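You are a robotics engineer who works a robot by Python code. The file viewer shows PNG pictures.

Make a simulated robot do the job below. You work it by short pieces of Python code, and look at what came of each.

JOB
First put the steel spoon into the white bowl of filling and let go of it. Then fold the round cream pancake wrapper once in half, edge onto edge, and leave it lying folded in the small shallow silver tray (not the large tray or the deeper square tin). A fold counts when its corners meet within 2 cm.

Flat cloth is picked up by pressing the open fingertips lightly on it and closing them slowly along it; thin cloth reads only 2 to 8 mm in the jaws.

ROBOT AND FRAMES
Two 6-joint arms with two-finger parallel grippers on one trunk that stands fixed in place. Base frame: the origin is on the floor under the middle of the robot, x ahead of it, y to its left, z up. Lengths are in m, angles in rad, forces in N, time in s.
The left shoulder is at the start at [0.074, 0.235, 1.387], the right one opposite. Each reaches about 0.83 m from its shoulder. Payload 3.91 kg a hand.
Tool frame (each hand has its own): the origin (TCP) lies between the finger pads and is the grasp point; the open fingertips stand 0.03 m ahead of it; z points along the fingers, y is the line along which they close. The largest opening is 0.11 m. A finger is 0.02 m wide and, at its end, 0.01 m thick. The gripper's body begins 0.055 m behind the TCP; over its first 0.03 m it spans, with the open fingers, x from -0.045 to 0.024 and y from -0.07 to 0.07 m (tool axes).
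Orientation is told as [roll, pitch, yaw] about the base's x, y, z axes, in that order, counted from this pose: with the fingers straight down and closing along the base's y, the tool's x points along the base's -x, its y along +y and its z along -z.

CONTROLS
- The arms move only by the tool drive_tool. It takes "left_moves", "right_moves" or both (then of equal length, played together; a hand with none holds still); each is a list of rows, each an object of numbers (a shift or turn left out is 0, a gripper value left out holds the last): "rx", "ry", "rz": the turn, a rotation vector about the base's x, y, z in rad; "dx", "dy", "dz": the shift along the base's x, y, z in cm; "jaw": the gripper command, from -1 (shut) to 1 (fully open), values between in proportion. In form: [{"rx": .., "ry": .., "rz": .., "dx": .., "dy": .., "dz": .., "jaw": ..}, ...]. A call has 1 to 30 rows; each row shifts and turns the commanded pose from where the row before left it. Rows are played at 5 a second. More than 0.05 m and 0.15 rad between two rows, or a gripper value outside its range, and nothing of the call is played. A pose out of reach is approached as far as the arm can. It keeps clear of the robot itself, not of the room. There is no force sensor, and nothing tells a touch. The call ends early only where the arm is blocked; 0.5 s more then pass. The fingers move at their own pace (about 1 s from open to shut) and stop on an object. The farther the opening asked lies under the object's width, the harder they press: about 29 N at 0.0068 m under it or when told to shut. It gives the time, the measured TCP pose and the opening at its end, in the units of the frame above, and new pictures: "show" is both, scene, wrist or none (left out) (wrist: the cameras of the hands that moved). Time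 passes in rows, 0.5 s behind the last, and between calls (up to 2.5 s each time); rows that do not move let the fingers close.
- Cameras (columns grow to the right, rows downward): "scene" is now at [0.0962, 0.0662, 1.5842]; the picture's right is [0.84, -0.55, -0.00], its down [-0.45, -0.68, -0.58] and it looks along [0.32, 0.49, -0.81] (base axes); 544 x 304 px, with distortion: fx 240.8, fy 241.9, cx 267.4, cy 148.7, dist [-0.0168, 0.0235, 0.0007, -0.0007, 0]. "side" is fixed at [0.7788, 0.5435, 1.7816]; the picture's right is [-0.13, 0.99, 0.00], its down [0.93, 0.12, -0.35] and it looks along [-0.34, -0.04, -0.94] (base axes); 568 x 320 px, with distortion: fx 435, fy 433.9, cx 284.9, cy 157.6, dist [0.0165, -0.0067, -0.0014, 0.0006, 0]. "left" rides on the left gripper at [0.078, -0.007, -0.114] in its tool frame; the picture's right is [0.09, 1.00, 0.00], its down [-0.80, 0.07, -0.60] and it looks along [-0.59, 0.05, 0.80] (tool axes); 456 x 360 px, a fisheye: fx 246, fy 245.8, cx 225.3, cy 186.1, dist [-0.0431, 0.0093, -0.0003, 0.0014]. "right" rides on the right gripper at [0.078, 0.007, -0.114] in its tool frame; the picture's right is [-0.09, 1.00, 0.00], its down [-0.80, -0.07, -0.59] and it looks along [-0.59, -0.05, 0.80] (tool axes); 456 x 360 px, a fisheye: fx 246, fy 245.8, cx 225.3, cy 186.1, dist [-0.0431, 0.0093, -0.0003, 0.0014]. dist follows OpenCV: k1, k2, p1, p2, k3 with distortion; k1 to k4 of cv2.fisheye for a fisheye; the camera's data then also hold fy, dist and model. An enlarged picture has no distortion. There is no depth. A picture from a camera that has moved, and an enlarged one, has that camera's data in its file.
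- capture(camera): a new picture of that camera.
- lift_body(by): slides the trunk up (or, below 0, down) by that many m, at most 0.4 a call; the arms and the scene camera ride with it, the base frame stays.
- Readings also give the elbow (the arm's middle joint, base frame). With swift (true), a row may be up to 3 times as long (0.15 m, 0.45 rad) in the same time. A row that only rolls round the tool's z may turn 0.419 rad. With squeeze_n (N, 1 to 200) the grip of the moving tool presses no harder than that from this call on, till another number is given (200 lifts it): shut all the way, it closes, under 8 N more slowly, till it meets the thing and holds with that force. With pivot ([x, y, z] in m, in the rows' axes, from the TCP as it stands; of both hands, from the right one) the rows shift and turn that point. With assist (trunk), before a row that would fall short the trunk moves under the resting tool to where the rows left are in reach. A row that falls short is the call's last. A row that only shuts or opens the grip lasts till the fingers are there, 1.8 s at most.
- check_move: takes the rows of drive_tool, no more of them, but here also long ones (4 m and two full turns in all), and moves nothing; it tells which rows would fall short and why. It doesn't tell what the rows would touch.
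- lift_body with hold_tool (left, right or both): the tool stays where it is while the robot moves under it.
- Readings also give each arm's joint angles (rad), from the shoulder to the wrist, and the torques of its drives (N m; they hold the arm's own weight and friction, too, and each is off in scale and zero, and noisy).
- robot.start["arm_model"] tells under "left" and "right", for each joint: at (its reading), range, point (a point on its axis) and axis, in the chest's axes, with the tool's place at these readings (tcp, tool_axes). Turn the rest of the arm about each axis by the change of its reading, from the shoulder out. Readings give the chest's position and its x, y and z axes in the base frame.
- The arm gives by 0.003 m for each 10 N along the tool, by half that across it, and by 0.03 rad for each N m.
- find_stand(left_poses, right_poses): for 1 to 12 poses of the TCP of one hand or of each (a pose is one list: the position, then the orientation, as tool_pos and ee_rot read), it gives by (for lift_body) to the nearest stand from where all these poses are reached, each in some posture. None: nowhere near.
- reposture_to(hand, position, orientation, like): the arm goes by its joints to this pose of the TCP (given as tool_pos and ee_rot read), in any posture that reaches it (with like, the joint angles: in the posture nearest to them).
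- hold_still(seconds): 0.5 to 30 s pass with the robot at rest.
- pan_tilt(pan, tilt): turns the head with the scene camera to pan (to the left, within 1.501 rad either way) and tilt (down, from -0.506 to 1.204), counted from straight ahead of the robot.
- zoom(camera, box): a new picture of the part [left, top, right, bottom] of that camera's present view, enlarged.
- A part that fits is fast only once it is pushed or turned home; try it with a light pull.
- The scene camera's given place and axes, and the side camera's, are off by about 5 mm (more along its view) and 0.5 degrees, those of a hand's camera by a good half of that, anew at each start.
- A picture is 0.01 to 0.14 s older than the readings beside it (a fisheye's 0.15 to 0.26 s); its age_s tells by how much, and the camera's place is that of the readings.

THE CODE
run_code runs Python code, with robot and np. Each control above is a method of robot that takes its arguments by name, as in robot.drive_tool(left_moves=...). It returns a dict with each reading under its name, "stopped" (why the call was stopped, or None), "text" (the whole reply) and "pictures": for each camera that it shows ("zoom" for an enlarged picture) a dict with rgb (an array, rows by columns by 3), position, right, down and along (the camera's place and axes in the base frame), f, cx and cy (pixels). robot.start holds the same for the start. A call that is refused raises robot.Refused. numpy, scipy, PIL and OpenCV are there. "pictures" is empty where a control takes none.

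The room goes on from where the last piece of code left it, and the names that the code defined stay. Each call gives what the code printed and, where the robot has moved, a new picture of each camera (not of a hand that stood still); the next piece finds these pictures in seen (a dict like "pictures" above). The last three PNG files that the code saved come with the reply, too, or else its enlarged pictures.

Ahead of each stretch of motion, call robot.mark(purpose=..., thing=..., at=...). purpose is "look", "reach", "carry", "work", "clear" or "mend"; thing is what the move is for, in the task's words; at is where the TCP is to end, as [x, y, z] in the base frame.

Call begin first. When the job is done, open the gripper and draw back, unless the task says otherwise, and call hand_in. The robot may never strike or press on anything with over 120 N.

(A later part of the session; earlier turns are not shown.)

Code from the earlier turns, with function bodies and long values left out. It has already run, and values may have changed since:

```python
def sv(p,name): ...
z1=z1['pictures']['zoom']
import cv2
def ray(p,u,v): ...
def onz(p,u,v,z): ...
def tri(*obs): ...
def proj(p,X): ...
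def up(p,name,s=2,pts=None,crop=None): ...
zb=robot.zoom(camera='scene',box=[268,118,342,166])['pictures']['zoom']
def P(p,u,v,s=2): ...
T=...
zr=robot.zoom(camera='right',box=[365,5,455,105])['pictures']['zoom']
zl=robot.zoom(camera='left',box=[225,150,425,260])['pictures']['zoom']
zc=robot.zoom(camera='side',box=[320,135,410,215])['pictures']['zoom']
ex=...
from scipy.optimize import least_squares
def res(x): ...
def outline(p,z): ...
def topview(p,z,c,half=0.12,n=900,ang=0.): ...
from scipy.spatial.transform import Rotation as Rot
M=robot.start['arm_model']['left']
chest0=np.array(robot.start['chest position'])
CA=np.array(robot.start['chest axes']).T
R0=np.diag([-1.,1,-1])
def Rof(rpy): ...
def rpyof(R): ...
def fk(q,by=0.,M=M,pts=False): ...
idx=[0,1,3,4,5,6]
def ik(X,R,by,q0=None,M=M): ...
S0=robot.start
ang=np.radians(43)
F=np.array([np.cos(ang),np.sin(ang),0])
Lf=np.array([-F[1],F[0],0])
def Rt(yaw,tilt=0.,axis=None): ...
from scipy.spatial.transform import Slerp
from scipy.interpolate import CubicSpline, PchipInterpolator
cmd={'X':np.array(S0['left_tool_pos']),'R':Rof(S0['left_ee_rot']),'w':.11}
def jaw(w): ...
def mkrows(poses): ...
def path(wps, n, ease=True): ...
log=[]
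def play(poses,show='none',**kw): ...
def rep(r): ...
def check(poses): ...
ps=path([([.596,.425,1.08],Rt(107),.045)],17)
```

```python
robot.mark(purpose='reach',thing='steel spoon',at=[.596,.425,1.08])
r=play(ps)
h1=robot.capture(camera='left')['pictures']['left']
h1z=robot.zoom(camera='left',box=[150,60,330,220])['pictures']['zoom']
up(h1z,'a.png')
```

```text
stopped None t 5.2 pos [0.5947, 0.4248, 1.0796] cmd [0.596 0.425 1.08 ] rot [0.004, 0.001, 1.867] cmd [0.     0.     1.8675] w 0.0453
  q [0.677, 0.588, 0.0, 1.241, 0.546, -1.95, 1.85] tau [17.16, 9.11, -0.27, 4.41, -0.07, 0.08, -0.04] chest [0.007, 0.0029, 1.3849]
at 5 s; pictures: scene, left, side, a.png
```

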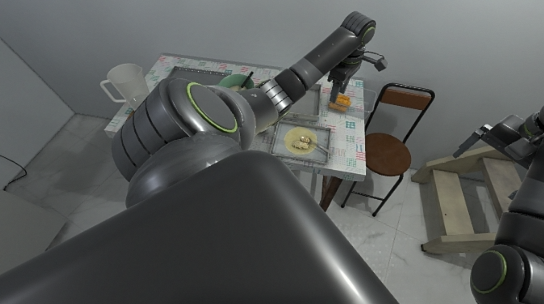

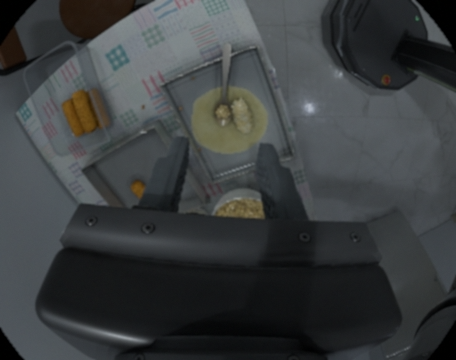

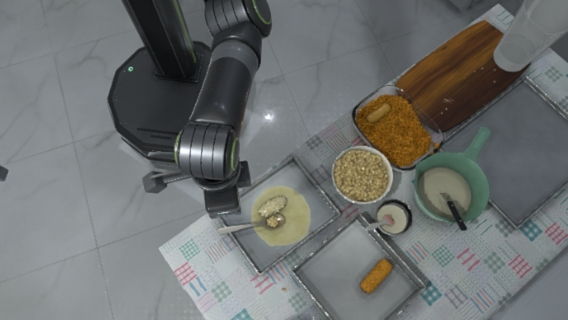

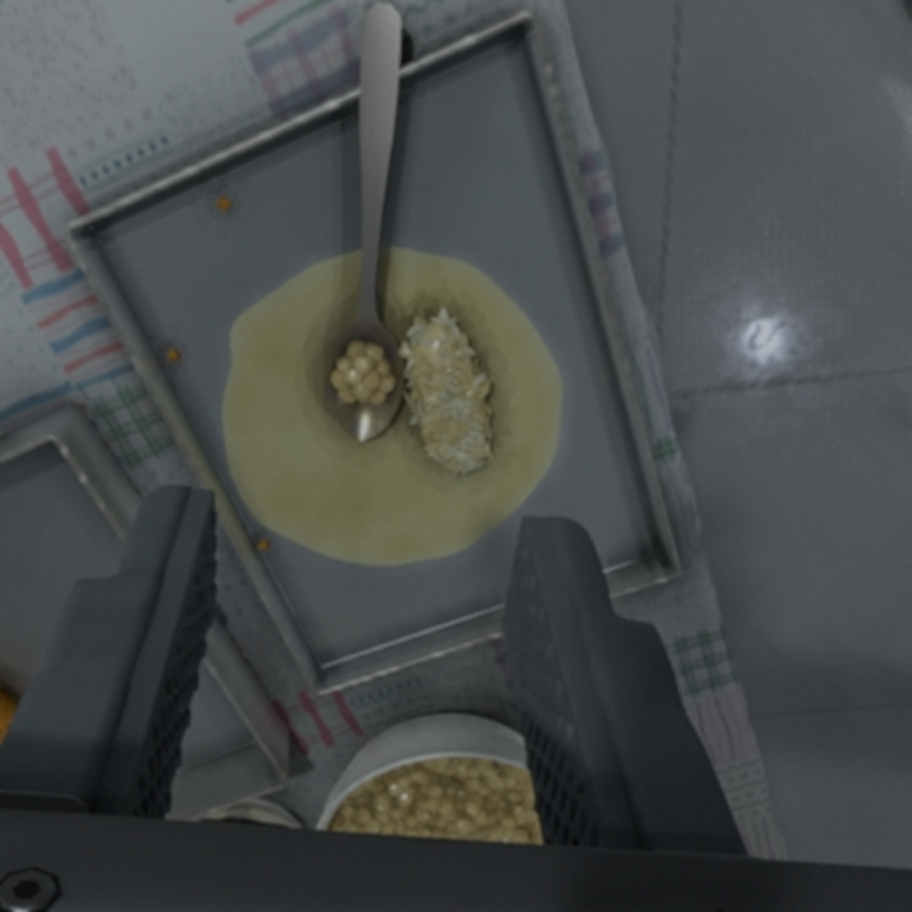

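```python
sA=robot.zoom(camera='scene',box=[268,118,342,166])['pictures']['zoom']
robot.mark(purpose='reach',thing='steel spoon',at=[.596,.425,.88])
r=robot.lift_body(by=-.2);cmd['X']=cmd['X']+[0,0,-.2];rep(r)
h2=robot.capture(camera='left')['pictures']['left']
h2z=robot.zoom(camera='left',box=[110,20,340,230])['pictures']['zoom']
up(h2z,'a.png');up(h2,'b.png')
```

```text
stopped None t 8.2 pos [0.5944, 0.4249, 0.8806] cmd [0.596 0.425 0.88 ] rot [0.004, 0.001, 1.867] cmd [0.     0.     1.8675] w 0.0453
  q [0.681, 0.588, 0.0, 1.236, 0.545, -1.948, 1.848] tau [16.62, 8.52, -0.32, 4.42, -0.11, 0.12, -0.06] chest [0.0051, 0.0029, 1.1863]
at 8 s; pictures: scene, right, left, side, a.png, b.png
```

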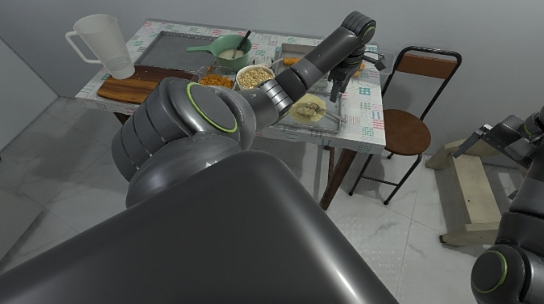

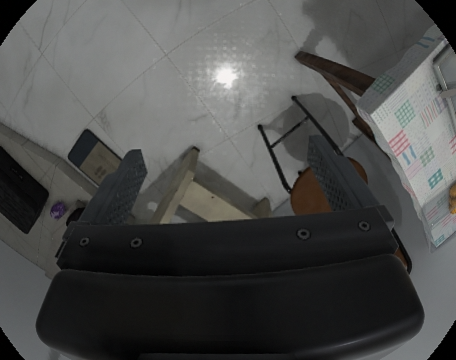

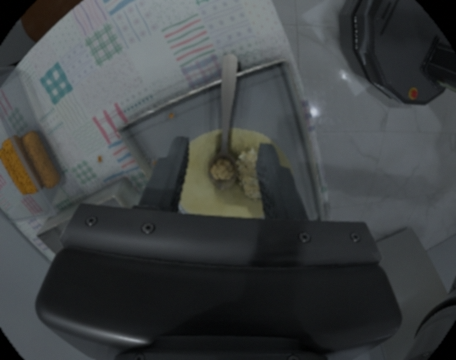

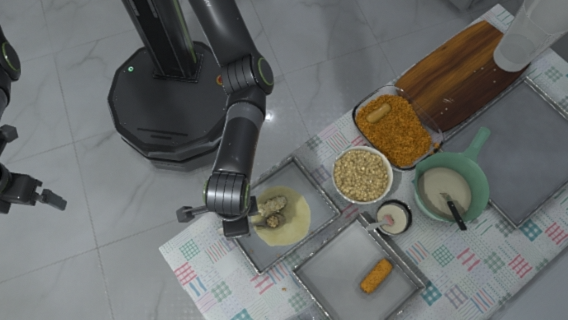

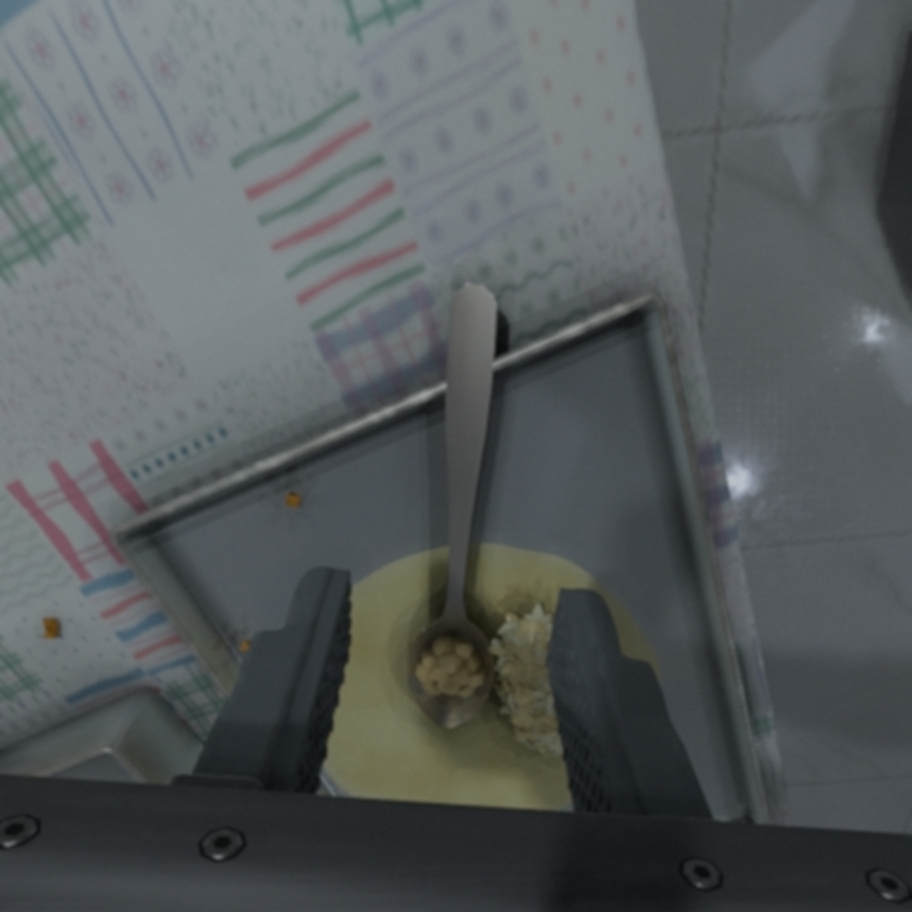

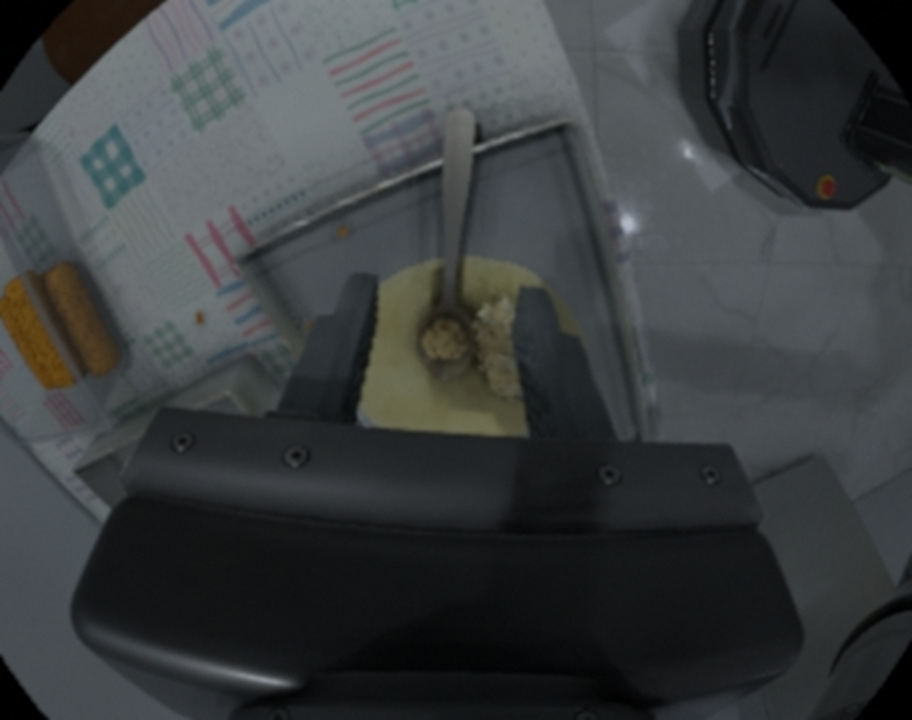

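```python
sB=robot.zoom(camera='scene',box=[275,85,355,140])['pictures']['zoom']
sC=robot.zoom(camera='scene',box=[225,55,295,100])['pictures']['zoom']
up(sA,'a.png');up(sB,'b.png');up(sC,'c.png')
```

```text
at 8 s; pictures: a.png, b.png, c.png
```

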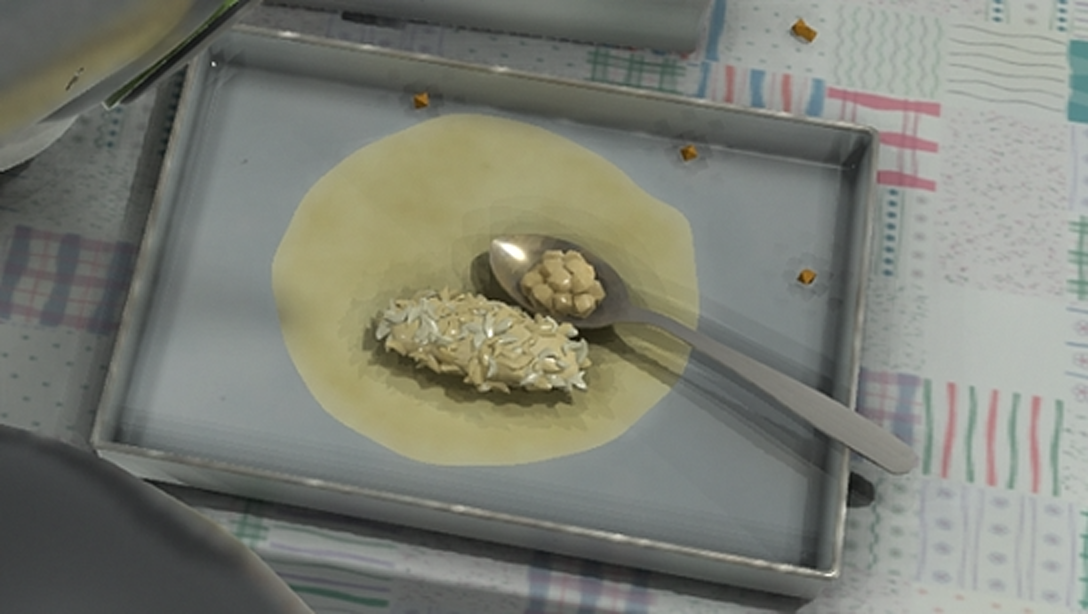

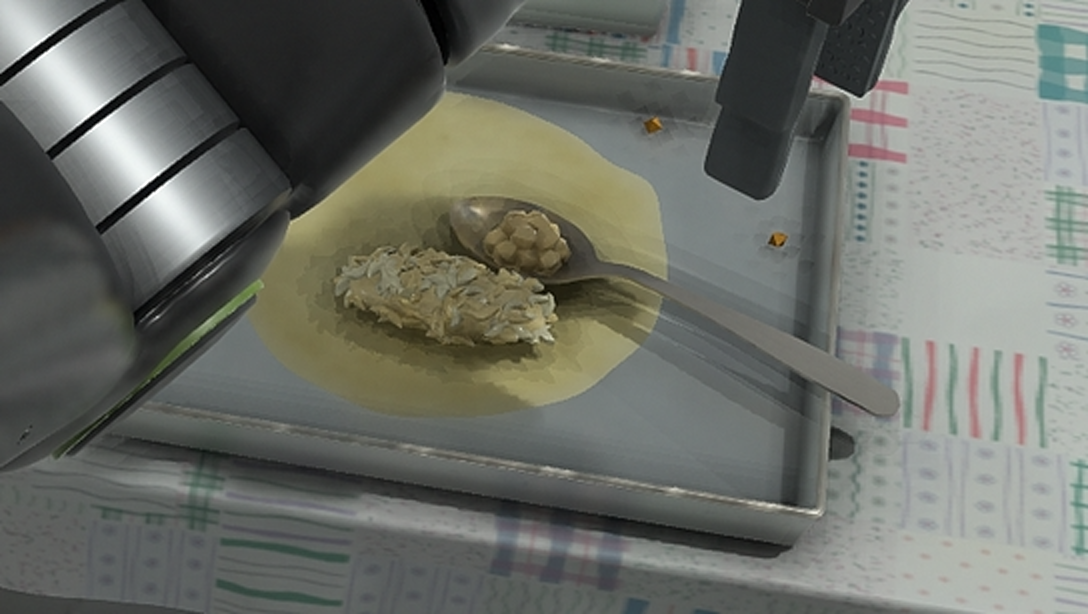

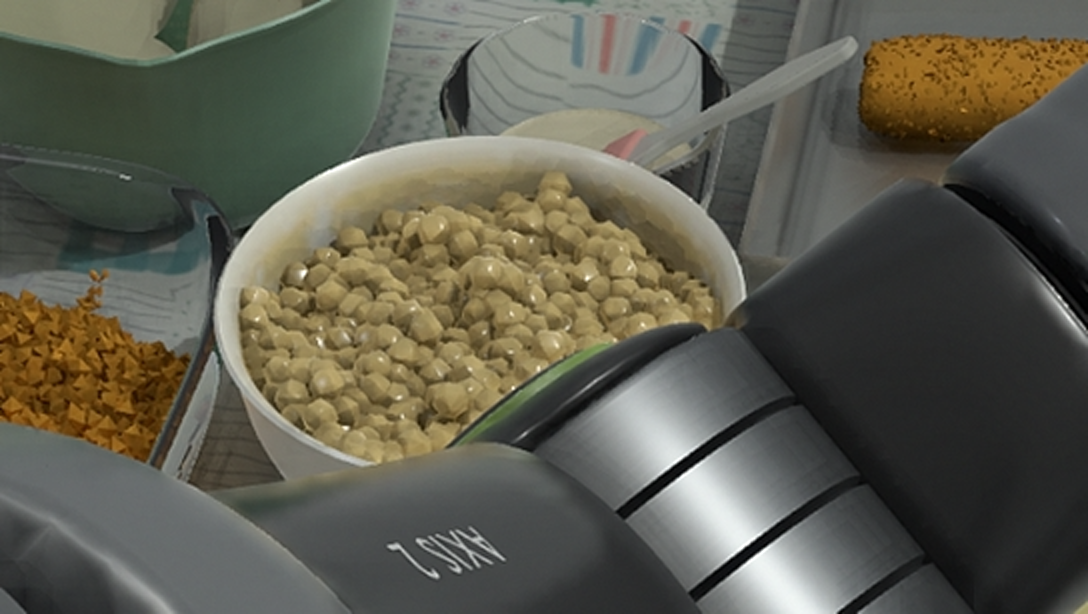

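```python
# observations: name -> list of (camera group, picture, u, v)
O={}
def add(name,g,p,u,v,s=2): O.setdefault(name,[]).append((g,)+P(p,u,v,s))
for k,(a,b) in T.items():
    if k in('neck','beans'): continue
    O.setdefault(k,[]).append(('side',)+a);O[k].append(('scene',)+b)
for k,v in ex.items():
    if k in O: O[k].append(('right',)+v)
add('cornerNL','side',z1,622,68);add('cornerNL','right',zr,680,297);add('cornerNL','left',zl,230,315);add('cornerNL','scene',sA,93,445)
add('crumb4','scene',zb,807,32);add('crumb4','right',zr,362,902);add('crumb4','side',z1,585,636)
for k,q in {'crumb1':(263,546),'crumb2':(173,354),'crumb3':(223,204),'cornerNR':(529,16),'cornerFR':(70,230),'cornerFL':(320,692),'cornerNL':(678,572),'handle end':(383,4),'spoon tip':(362,441),'wrapcorner':(234,325),'fill R':(444,308)}.items(): add(k,'left',h1z,*q)
for k,q in {'crumb3':(293,499),'crumb4':(51,628),'cornerNR':(653,298),'cornerFR':(115,535),'handle end':(475,284),'spoon tip':(450,727),'fill R':(539,604),'crumb2':(246,647)}.items(): add(k,'left',h2z,*q)
for k,q in {'crumb2':(653,125),'crumb3':(778,240),'cornerNR':(822,514),'cornerFR':(848,96),'handle end':(899,407),'spoon tip':(450,207),'fill R':(553,340)}.items(): add(k,'scene',sB,*q)
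for k,q in {'crumb1':(421,100),'crumb2':(688,153),'crumb3':(807,276),'crumb4':(804,30),'cornerNR':(835,575),'cornerFR':(874,130)}.items(): add(k,'scene',sA,*q)
groups=['side','scene','left','right']
sig={'side':(.005,.005,.008,.0087),'scene':(.005,.005,.008,.0087),'left':(.003,.003,.004,.005),'right':(.003,.003,.004,.005)}
def corr(p,c):
    B=np.array([p['right'],p['down'],p['along']]).T
    q=dict(p);q['position']=np.array(p['position'])+B@c[:3]
    B2=B@Rot.from_rotvec(c[3:]).as_matrix()
    q['right'],q['down'],q['along']=B2.T
    return q
def BA(extra=None):
    names=list(O);X0=np.array([tri(*[o[1:] for o in O[k]])[0] for k in names])
    keys=sorted({(o[0],)+tuple(np.round(o[1]['position'],4)) for k in O for o in O[k] if o[0]!='side'})
    def f(x):
        C={g:x[6*i:6*i+6] for i,g in enumerate(groups)};X=x[24:24+3*len(names)].reshape(-1,3);N=x[24+3*len(names):].reshape(-1,6)
        out=[]
        for g in groups: out+=list(C[g]/np.r_[sig[g][:3],[sig[g][3]]*3])
        out+=list((N/np.r_[[.0006]*3,[.002]*3]).ravel())
        for k,Y in zip(names,X):
            for g,p,u,v in O[k]:
                c=C[g]+(N[keys.index((g,)+tuple(np.round(p['position'],4)))] if g!='side' else 0)
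                o,d=ray(corr(p,c),u,v);e=(Y-o)-d*((Y-o)@d)
                out+=list(e/(.0005 if k.startswith('crumb') else .001))
        if extra: out+=extra(C)
        return np.array(out)
    r=least_squares(f,np.r_[np.zeros(24),X0.ravel(),np.zeros(6*len(keys))],loss='soft_l1',f_scale=2,x_scale=.003)
    cov=np.linalg.inv(r.jac.T@r.jac);sd=np.sqrt(np.diag(cov))
    C={g:r.x[6*i:6*i+6] for i,g in enumerate(groups)}
    for g in groups: print(g,C[g])
    X=r.x[24:24+3*len(names)].reshape(-1,3)
    for i,k in enumerate(names): print(k,X[i],sd[24+3*i:27+3*i])
    print('rms',np.sqrt(np.mean(r.fun**2)),np.abs(r.fun).max())
    return C,dict(zip(names,X))
C,PT=BA()
# fingertips in the left camera, in tool axes
Rm=Rof(r['left_ee_rot']);Xm=np.array(r['left_tool_pos'])
for cc in (np.zeros(6),C['left']):
  for q in [(349,571),(560,589)]:
    o,d=ray(*P(corr(h2z,cc),*q));o=Rm.T@(o-Xm);d=Rm.T@d;print(o,o+d*(.03-o[2])/d[2])
```

```text
side [ 0.0009 -0.0003  0.0017  0.0033  0.0041 -0.0014]
scene [-0.0033  0.0081 -0.0068 -0.0052 -0.0045  0.0054]
left [ 0.0021  0.0006 -0.0023 -0.0032  0.0013  0.0011]
right [ 0.004  -0.0001  0.001   0.0021 -0.0002 -0.0021]
crumb1 [0.5788 0.5859 0.7578] [0.0015 0.0014 0.0037]
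crumb2 [0.642  0.516  0.7568] [0.0016 0.0013 0.0037]
crumb3 [0.6399 0.4525 0.7565] [0.0016 0.0013 0.0036]
cornerNR [0.5607 0.3532 0.769 ] [0.0015 0.0014 0.0036]
cornerFR [0.6903 0.4799 0.7713] [0.0018 0.0015 0.0037]
cornerFL [0.5291 0.6483 0.7699] [0.0016 0.0018 0.004 ]
handle end [0.6076 0.3695 0.7729] [0.0016 0.0014 0.0036]
spoon tip [0.5559 0.519  0.762 ] [0.0015 0.0013 0.0037]
wrapcorner [0.6227 0.4955 0.7547] [0.0016 0.0015 0.0039]
fill R [0.546  0.4548 0.7622] [0.0014 0.0013 0.0037]
cornerNL [0.3974 0.5201 0.7706] [0.0013 0.0011 0.0038]
crumb4 [0.7146 0.5386 0.7535] [0.0018 0.0015 0.0038]
rms 0.577012476328905 3.2296241203518052
[ 0.0768 -0.0059 -0.1138] [ 0.0075 -0.0235  0.03  ]
[ 0.0768 -0.0059 -0.1138] [0.0073 0.0231 0.03  ]
[ 0.0779 -0.0039 -0.116 ] [ 0.0069 -0.0216  0.03  ]
[ 0.0779 -0.0039 -0.116 ] [0.0067 0.0259 0.03  ]
at 8 s; pictures: none, as the robot has not moved
```

```python
f1=robot.zoom(camera='left',box=[165,115,285,185])['pictures']['zoom']
up(f1,'a.png')
def reproject(src,dst):
    h,w=dst['rgb'].shape[:2]
    U,V=np.meshgrid(np.arange(w),np.arange(h))
    d=np.stack([(U-dst['cx'])/dst['f'],(V-dst['cy'])/dst['f'],np.ones_like(U,float)],-1).reshape(-1,3)
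    B=np.array([src['right'],src['down'],src['along']])
    uv=proj(src,src['position']+d@B).reshape(h,w,2).astype(np.float32)
    q=dict(src);[q.pop(k,None) for k in('dist','fy','model')]
    q.update(f=dst['f'],cx=dst['cx'],cy=dst['cy'],rgb=cv2.remap(src['rgb'],uv[...,0],uv[...,1],cv2.INTER_CUBIC));return q
f0=reproject(S0['pictures']['left'],dict(rgb=np.zeros((200,700,3)),f=700.,cx=350,cy=220))
up(f0,'b.png')
up(zl,'c.png',s=6,crop=(100,100,200,180))
print({k:v for k,v in f1.items() if k!='rgb'})
```

```text
{'position': array([0.6229, 0.3534, 0.9945]), 'right': array([-0.9266, -0.3761,  0.0037]), 'down': array([-0.3001,  0.7452,  0.5956]), 'along': array([-0.2268,  0.5507, -0.8033]), 'f': 883.9, 'cx': 229.0, 'cy': 364.9, 'age_s': 0.173}
at 8 s; pictures: a.png, b.png, c.png
```

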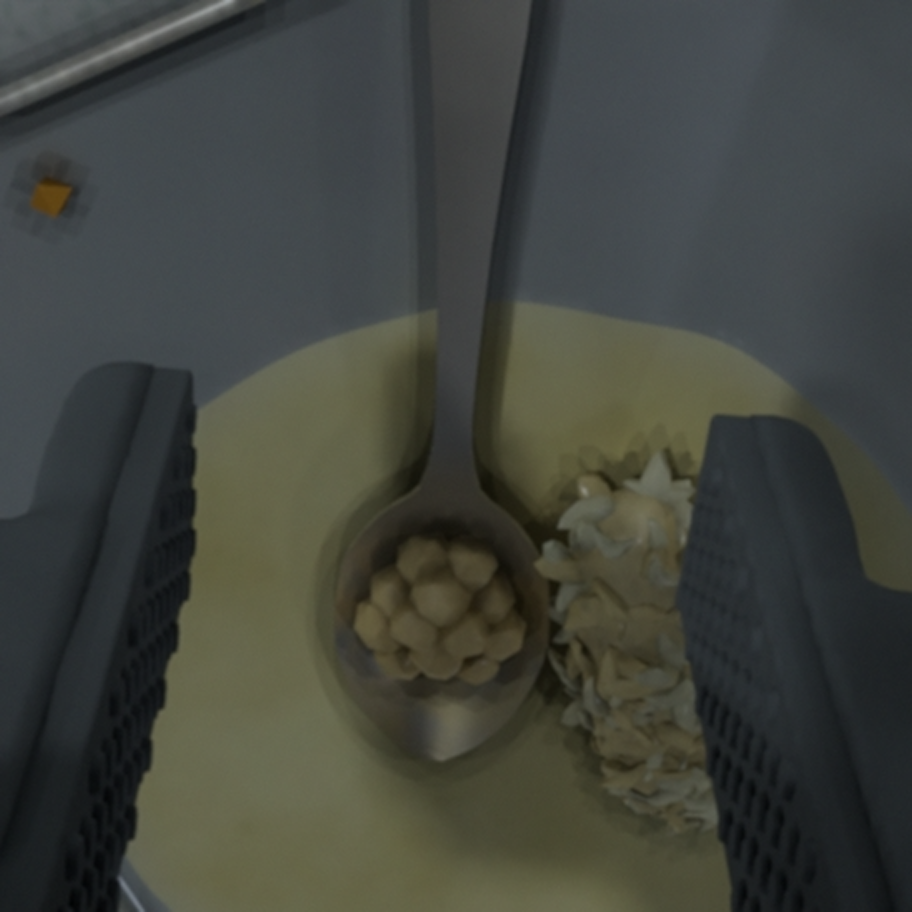

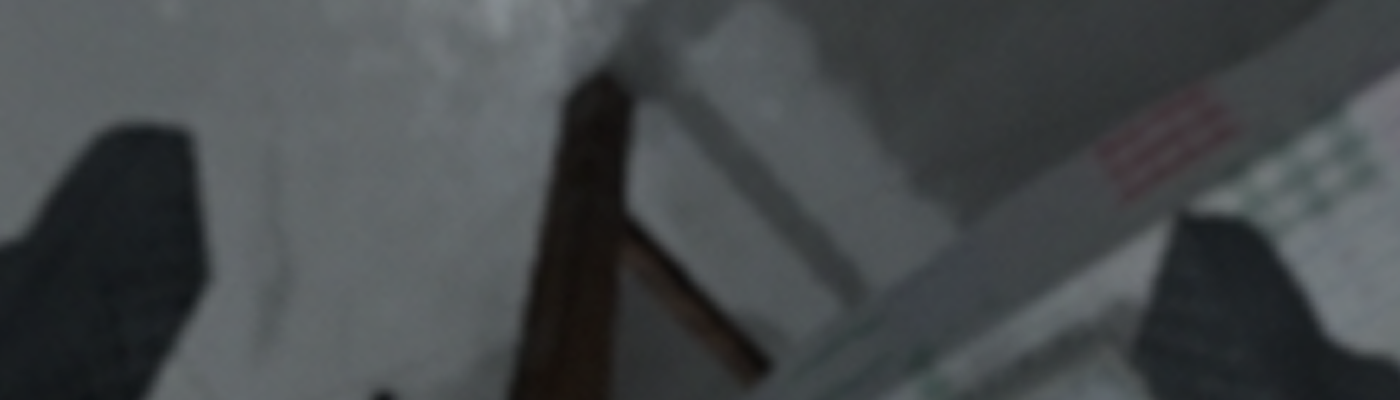

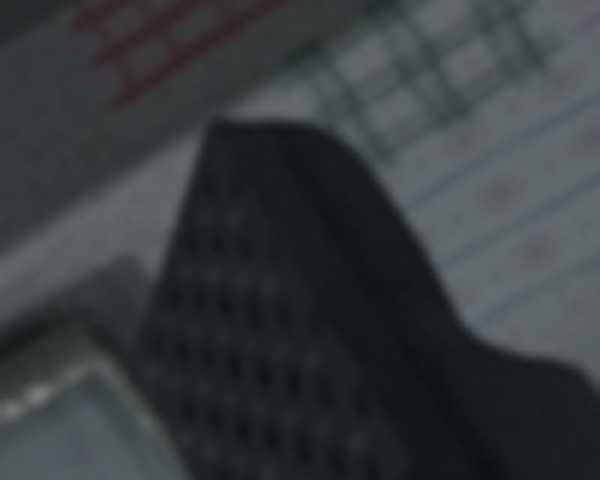

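```python
R00=Rof(S0['left_ee_rot']);X00=np.array(S0['left_tool_pos'])
FO=[(f1,Rm,Xm,(191,370),-.0453/2),(f1,Rm,Xm,(713,415),.0453/2),(f0,R00,X00,(190,127),-.1101/2),(f0,R00,X00,(1180,211),.1101/2),(zl,R00,X00,((100+212/6)*2,(100+118/6)*2),.1101/2)]
def tips(c):
    out=[]
    for p,R,X,q,y in FO:
        o,d=ray(*P(corr(p,c),*q));o=R.T@(o-X);d=R.T@d;out.append(o+d*(.03-o[2])/d[2]-[0,y,0])
    return np.array(out)
print(tips(np.zeros(6)))
def extra(C):
    t=tips(C['left']);s=np.sign([a[4] for a in FO]);off=np.mean(t[:,1]*s)
    return list((t[:,1]-s*off)/.0003)+[off/.0007]+list((t[:,0]-t[:,0].mean())/.0004)+[(t[:,0].mean()-.007)/.002]
add('crumb3','left',f1,51,197);add('spoon tip','left',f1,441,761);add('fill R','left',f1,659,452)
C,PT=BA(extra);print(tips(C['left']))
cl=lambda p:corr(p,C['left']);cs=lambda p:corr(p,C['side']);cc=lambda p:corr(p,C['scene'])
# handle centre line: left view plane x scene view
hl=[(475,300),(470,370),(466,440),(462,500),(458,560),(455,600)]
hs=[(885,401),(800,360),(720,318),(680,296),(640,278),(610,268)]
oA,d1=ray(*P(cl(h2z),*hl[0]));_,d2=ray(*P(cl(h2z),*hl[-1]));n=np.cross(d1,d2)
for q in hs:
    o,d=ray(*P(cc(sB),*q));print(q,o+d*((oA-o)@n)/(d@n))
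obs=[P(cs(zc),*q) for q in [(302,310),(545,86),(790,320),(550,550),(360,160),(722,166),(710,492),(372,470)]]+[P(cl(zl),*q) for q in [(590,357),(680,378),(699,425),(672,478),(620,521),(500,383)]]+[P(cc(sC),*q) for q in [(214,315),(260,220),(370,155),(500,136),(620,160),(710,215),(746,290),(260,415),(370,466)]]
rb=least_squares(lambda x:[np.linalg.norm(onz(*o,x[2])[:2]-x[:2])-x[3] for o in obs],[.45,.72,.85,.08]);print('bowl',rb.x,np.abs(rb.fun).max())
```

```text
[[ 0.0077 -0.0008  0.03  ]
 [ 0.0075  0.0005  0.03  ]
 [ 0.0107  0.      0.03  ]
 [ 0.0104  0.0007  0.03  ]
 [ 0.0099  0.0009  0.03  ]]
side [ 0.001   0.0004  0.0019  0.0016  0.0043 -0.0024]
scene [-0.003   0.0088 -0.0057 -0.0054 -0.0039  0.0041]
left [-0.0007 -0.0004 -0.0006 -0.0021  0.003   0.0015]
right [ 0.004   0.0002  0.0026  0.0008 -0.0008 -0.0029]
crumb1 [0.5806 0.5867 0.7547] [0.001  0.0013 0.0022]
crumb2 [0.644  0.5167 0.7538] [0.001  0.0013 0.0022]
crumb3 [0.6419 0.4531 0.7536] [0.0009 0.0012 0.0022]
cornerNR [0.5626 0.3535 0.7661] [0.0009 0.0013 0.0022]
cornerFR [0.6924 0.4805 0.7685] [0.0012 0.0014 0.0024]
cornerFL [0.5307 0.6492 0.7668] [0.0012 0.0017 0.0026]
handle end [0.6096 0.37   0.77  ] [0.0009 0.0013 0.0023]
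spoon tip [0.5575 0.5197 0.7594] [0.001  0.0013 0.0022]
wrapcorner [0.6246 0.4961 0.7517] [0.0011 0.0014 0.0026]
fill R [0.5479 0.4553 0.759 ] [0.0009 0.0012 0.0022]
cornerNL [0.3988 0.5204 0.7674] [0.0011 0.0011 0.0023]
crumb4 [0.7168 0.5394 0.7505] [0.0012 0.0014 0.0023]
rms 0.7443536671143798 4.380965012047134
[[ 0.0079 -0.001   0.03  ]
 [ 0.0076  0.0004  0.03  ]
 [ 0.0109 -0.0003  0.03  ]
 [ 0.0104  0.0008  0.03  ]
 [ 0.01    0.001   0.03  ]]
(885, 401) [0.6084 0.3738 0.7687]
(800, 360) [0.5992 0.401  0.7679]
(720, 318) [0.5903 0.4276 0.7684]
(680, 296) [0.5857 0.4413 0.7691]
(640, 278) [0.5812 0.4547 0.7682]
(610, 268) [0.5778 0.4646 0.7662]
bowl [0.4426 0.6857 0.8194 0.0708] 0.001257777364329929
at 8 s; pictures: none, as the robot has not moved
```

```python
G=np.array([.5895,.4285,.790])
robot.mark(purpose='reach',thing='steel spoon',at=G.tolist())
r=play(path([(G+[0,0,.035],Rt(108.5),.032),(G,Rt(108.5),.032)],8))
h3z=robot.zoom(camera='left',box=[150,70,310,230])['pictures']['zoom']
sD=robot.zoom(camera='scene',box=[285,90,355,135])['pictures']['zoom']
up(h3z,'a.png');up(sD,'b.png')
```

```text
stopped None t 10.6 pos [0.588, 0.4255, 0.7896] cmd [0.5895 0.4285 0.79  ] rot [0.001, -0.001, 1.897] cmd [0.     0.     1.8937] w 0.0324
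  q [0.597, 0.52, 0.0, 1.096, 0.475, -1.73, 1.812] tau [16.43, 9.09, -0.24, 5.06, 0.0, 0.02, 0.0] chest [0.0054, 0.0029, 1.1863]
at 11 s; pictures: scene, left, side, a.png, b.png
```

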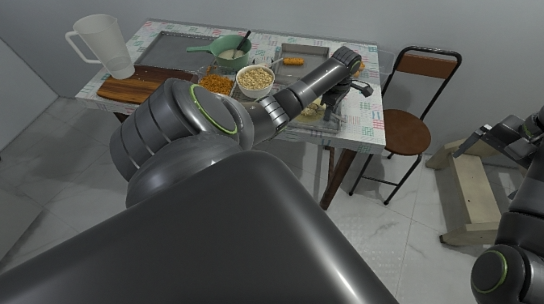

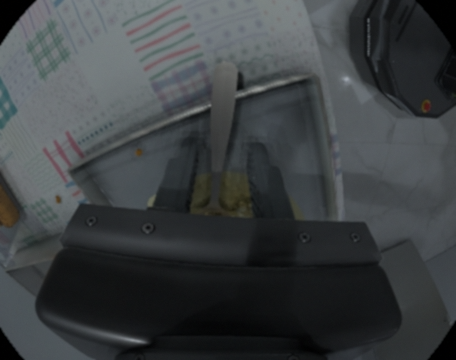

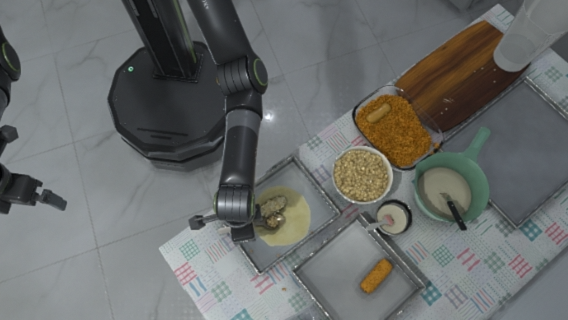

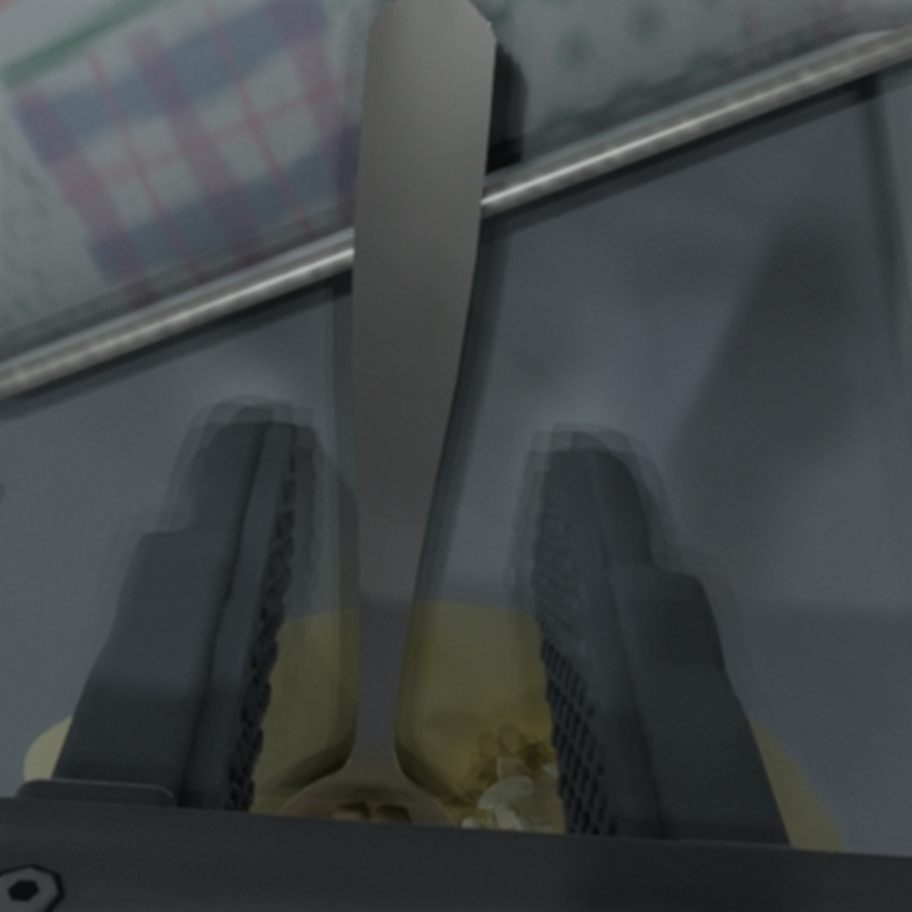

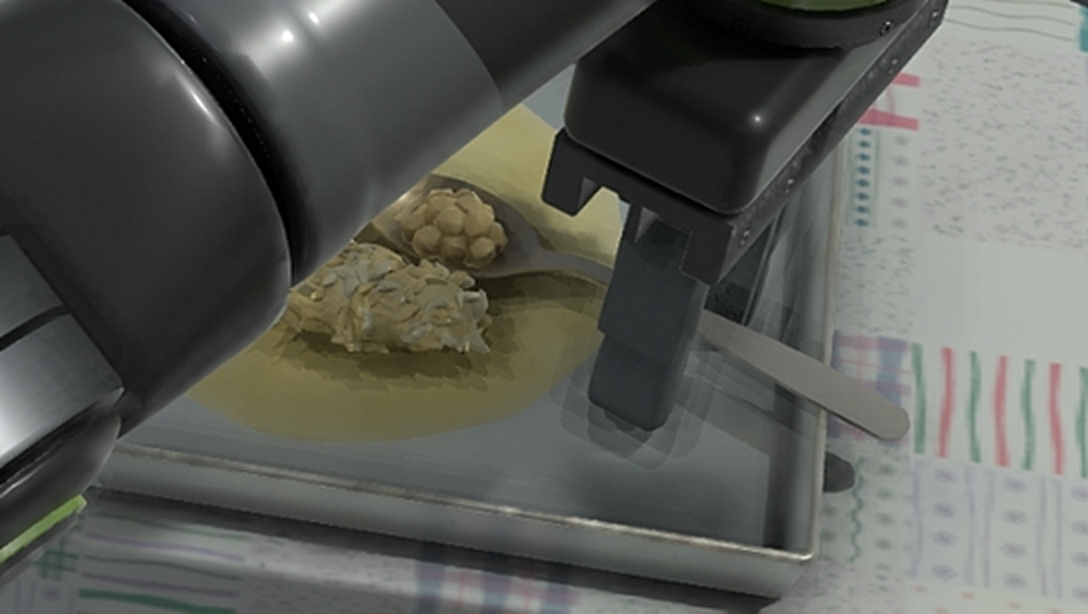

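```python
G=G+[.0023,.0010,0]
robot.mark(purpose='reach',thing='steel spoon',at=G.tolist())
r=play([(G,Rt(108.5),.024),(G,Rt(108.5),.016),(G,Rt(108.5),.008),(G,Rt(108.5),0.)])
h4z=robot.zoom(camera='left',box=[150,70,310,230])['pictures']['zoom']
up(h4z,'a.png')
```

```text
stopped None t 11.9 pos [0.589, 0.4291, 0.7891] cmd [0.5918 0.4295 0.79  ] rot [-0.001, -0.002, 1.896] cmd [0.     0.     1.8937] w 0.008
  q [0.604, 0.52, 0.0, 1.084, 0.471, -1.723, 1.806] tau [15.43, 9.22, -0.3, 4.99, 0.0, -0.05, 0.02] chest [0.0053, 0.0029, 1.1863]
at 12 s; pictures: scene, left, side, a.png
```

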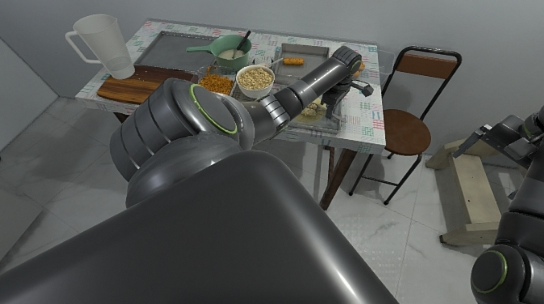

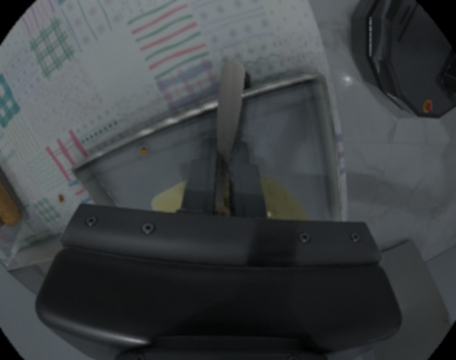

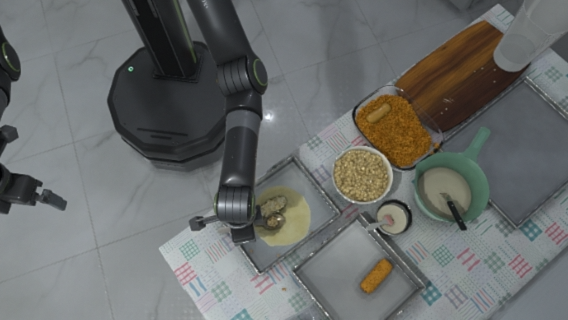

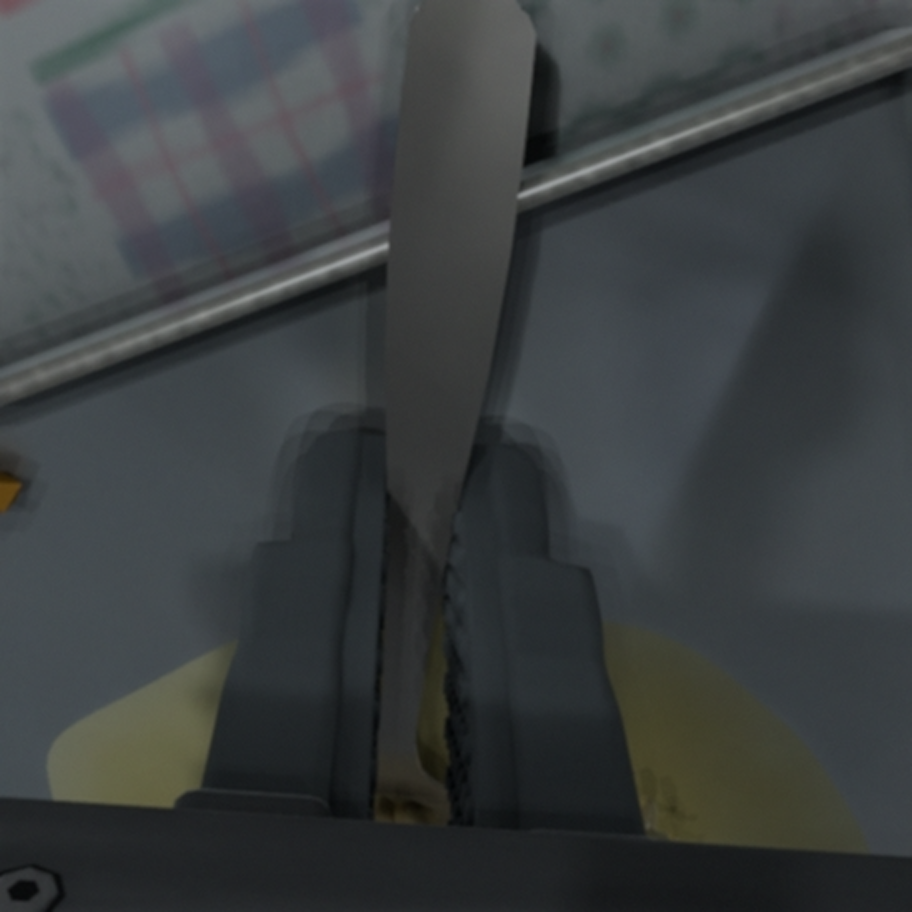

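```python
robot.mark(purpose='carry',thing='steel spoon',at=(G+[0,.002,.05]).tolist())
r=play(path([(G+[0,.002,.05],Rt(108.5),None)],6))
h5z=robot.zoom(camera='left',box=[130,40,330,230])['pictures']['zoom']
sE=robot.zoom(camera='scene',box=[280,80,360,135])['pictures']['zoom']
dE=robot.zoom(camera='side',box=[210,180,320,250])['pictures']['zoom']
up(h5z,'a.png');up(sE,'b.png');up(dE,'c.png')
```

```text
stopped None t 13.4 pos [0.5904, 0.4312, 0.8392] cmd [0.5918 0.4315 0.84  ] rot [-0.001, -0.003, 1.896] cmd [0.     0.     1.8937] w 0.0079
  q [0.632, 0.569, 0.0, 1.19, 0.52, -1.854, 1.847] tau [16.9, 8.97, -0.29, 4.56, -0.01, 0.02, -0.02] chest [0.0053, 0.003, 1.1863]
at 13 s; pictures: scene, left, side, a.png, b.png, c.png
```

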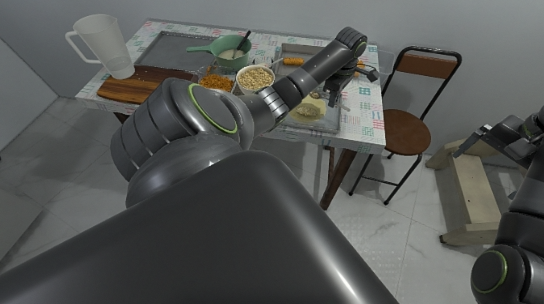

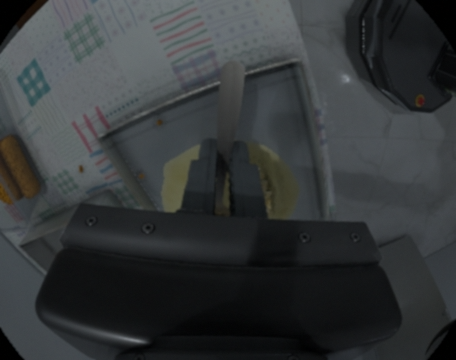

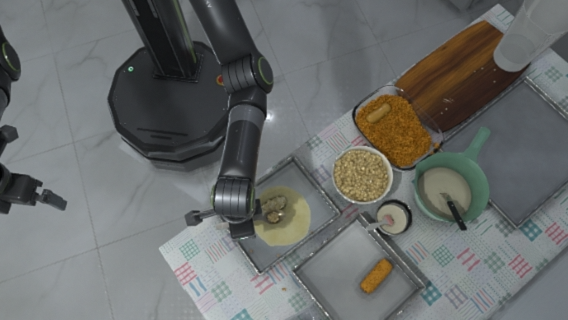

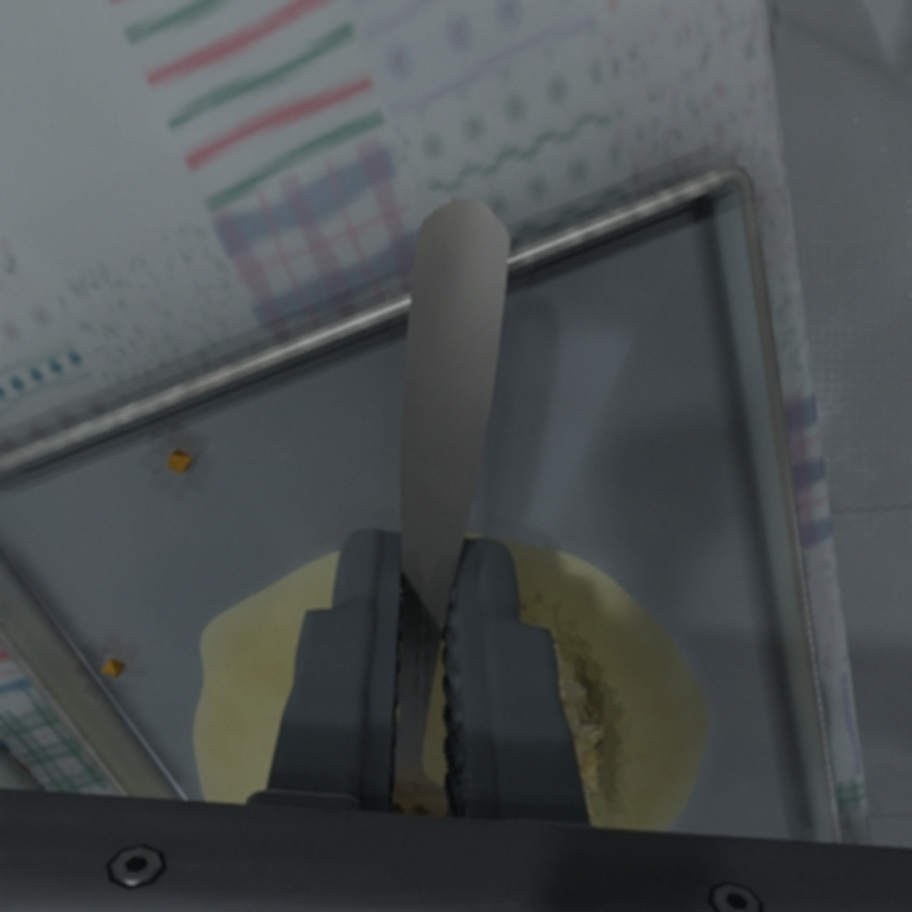

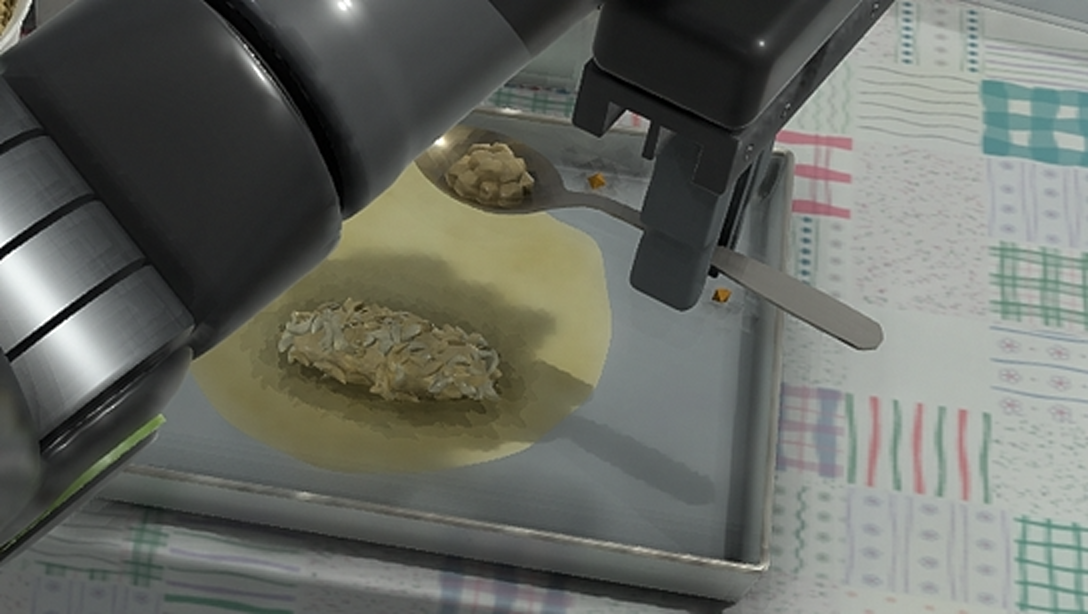

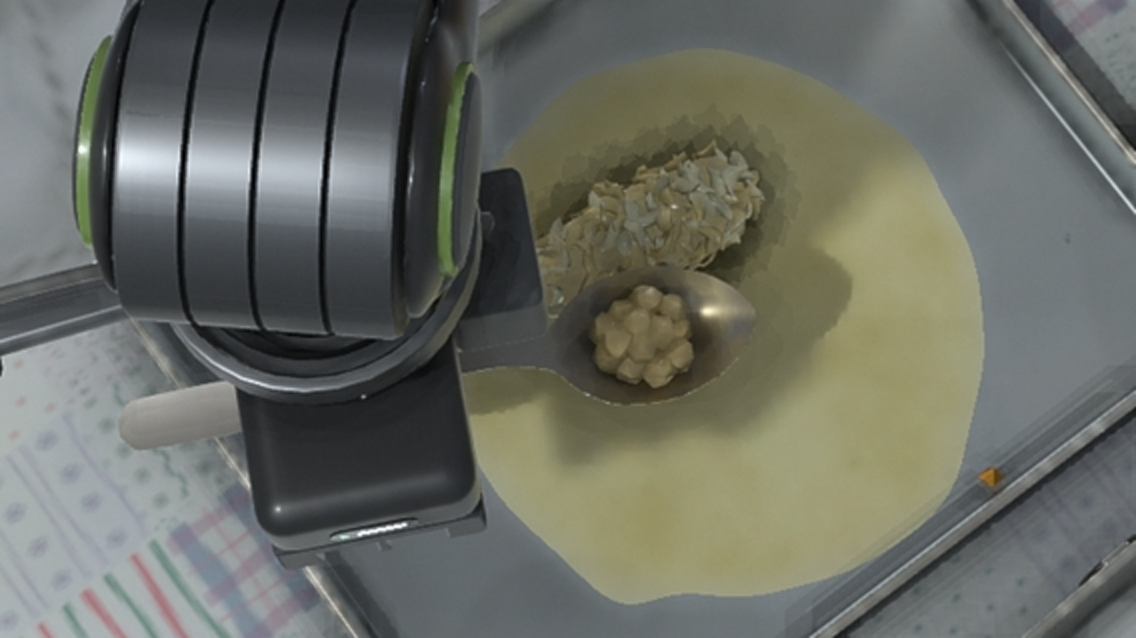

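```python
BC=rb.x[:2];ya=100.;dv=np.array([np.cos(np.radians(ya)),np.sin(np.radians(ya)),0]);ax=np.array([-dv[1],dv[0],0])
RB=Rt(ya,-6,ax)
print('spoon dir',-RB[:,0])
XB=np.r_[BC,0.]-.043*dv+[0,0,.851]
print(XB,'tip',XB+RB@[-.096,0,.0305],'bottom',XB+RB@[-.066,0,.038],'end',XB+RB@[.062,0,.02],'fingertips',XB+RB@[0,0,.03])
ps=path([([.555,.485,.872],Rt(106),None),([.49,.58,.882],Rt(102,-3,ax),None),(XB+[0.002,-.004,.022],RB,None),(XB+[0,0,.010],RB,None)],15)
check(ps)
robot.mark(purpose='carry',thing='steel spoon into the white bowl',at=(XB+[0,0,.01]).tolist())
r=play(ps)
h6z=robot.zoom(camera='left',box=[110,20,340,230])['pictures']['zoom']
sF=robot.zoom(camera='scene',box=[225,50,305,105])['pictures']['zoom']
dF=robot.zoom(camera='side',box=[310,130,420,215])['pictures']['zoom']
up(h6z,'a.png');up(sF,'b.png');up(dF,'c.png')
```

```text
spoon dir [-0.1727  0.9794 -0.1045]
[0.4501 0.6434 0.851 ] tip [0.4341 0.7343 0.8106] bottom [0.4394 0.7041 0.8063] end [0.4612 0.5806 0.8376] fingertips [0.4506 0.6403 0.8212]
every row is in reach
stopped None t 16.9 pos [0.4481, 0.6427, 0.8589] cmd [0.4501 0.6434 0.861 ] rot [0.005, 0.101, 1.749] cmd [0.     0.1047 1.7453] w 0.0079
  q [0.314, 1.098, 0.0, 1.082, 1.126, -1.653, 1.4] tau [9.82, 17.21, -0.28, 3.25, 0.0, -0.07, 0.04] chest [0.0049, 0.0037, 1.1861]
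at 17 s; pictures: scene, left, side, a.png, b.png, c.png
```

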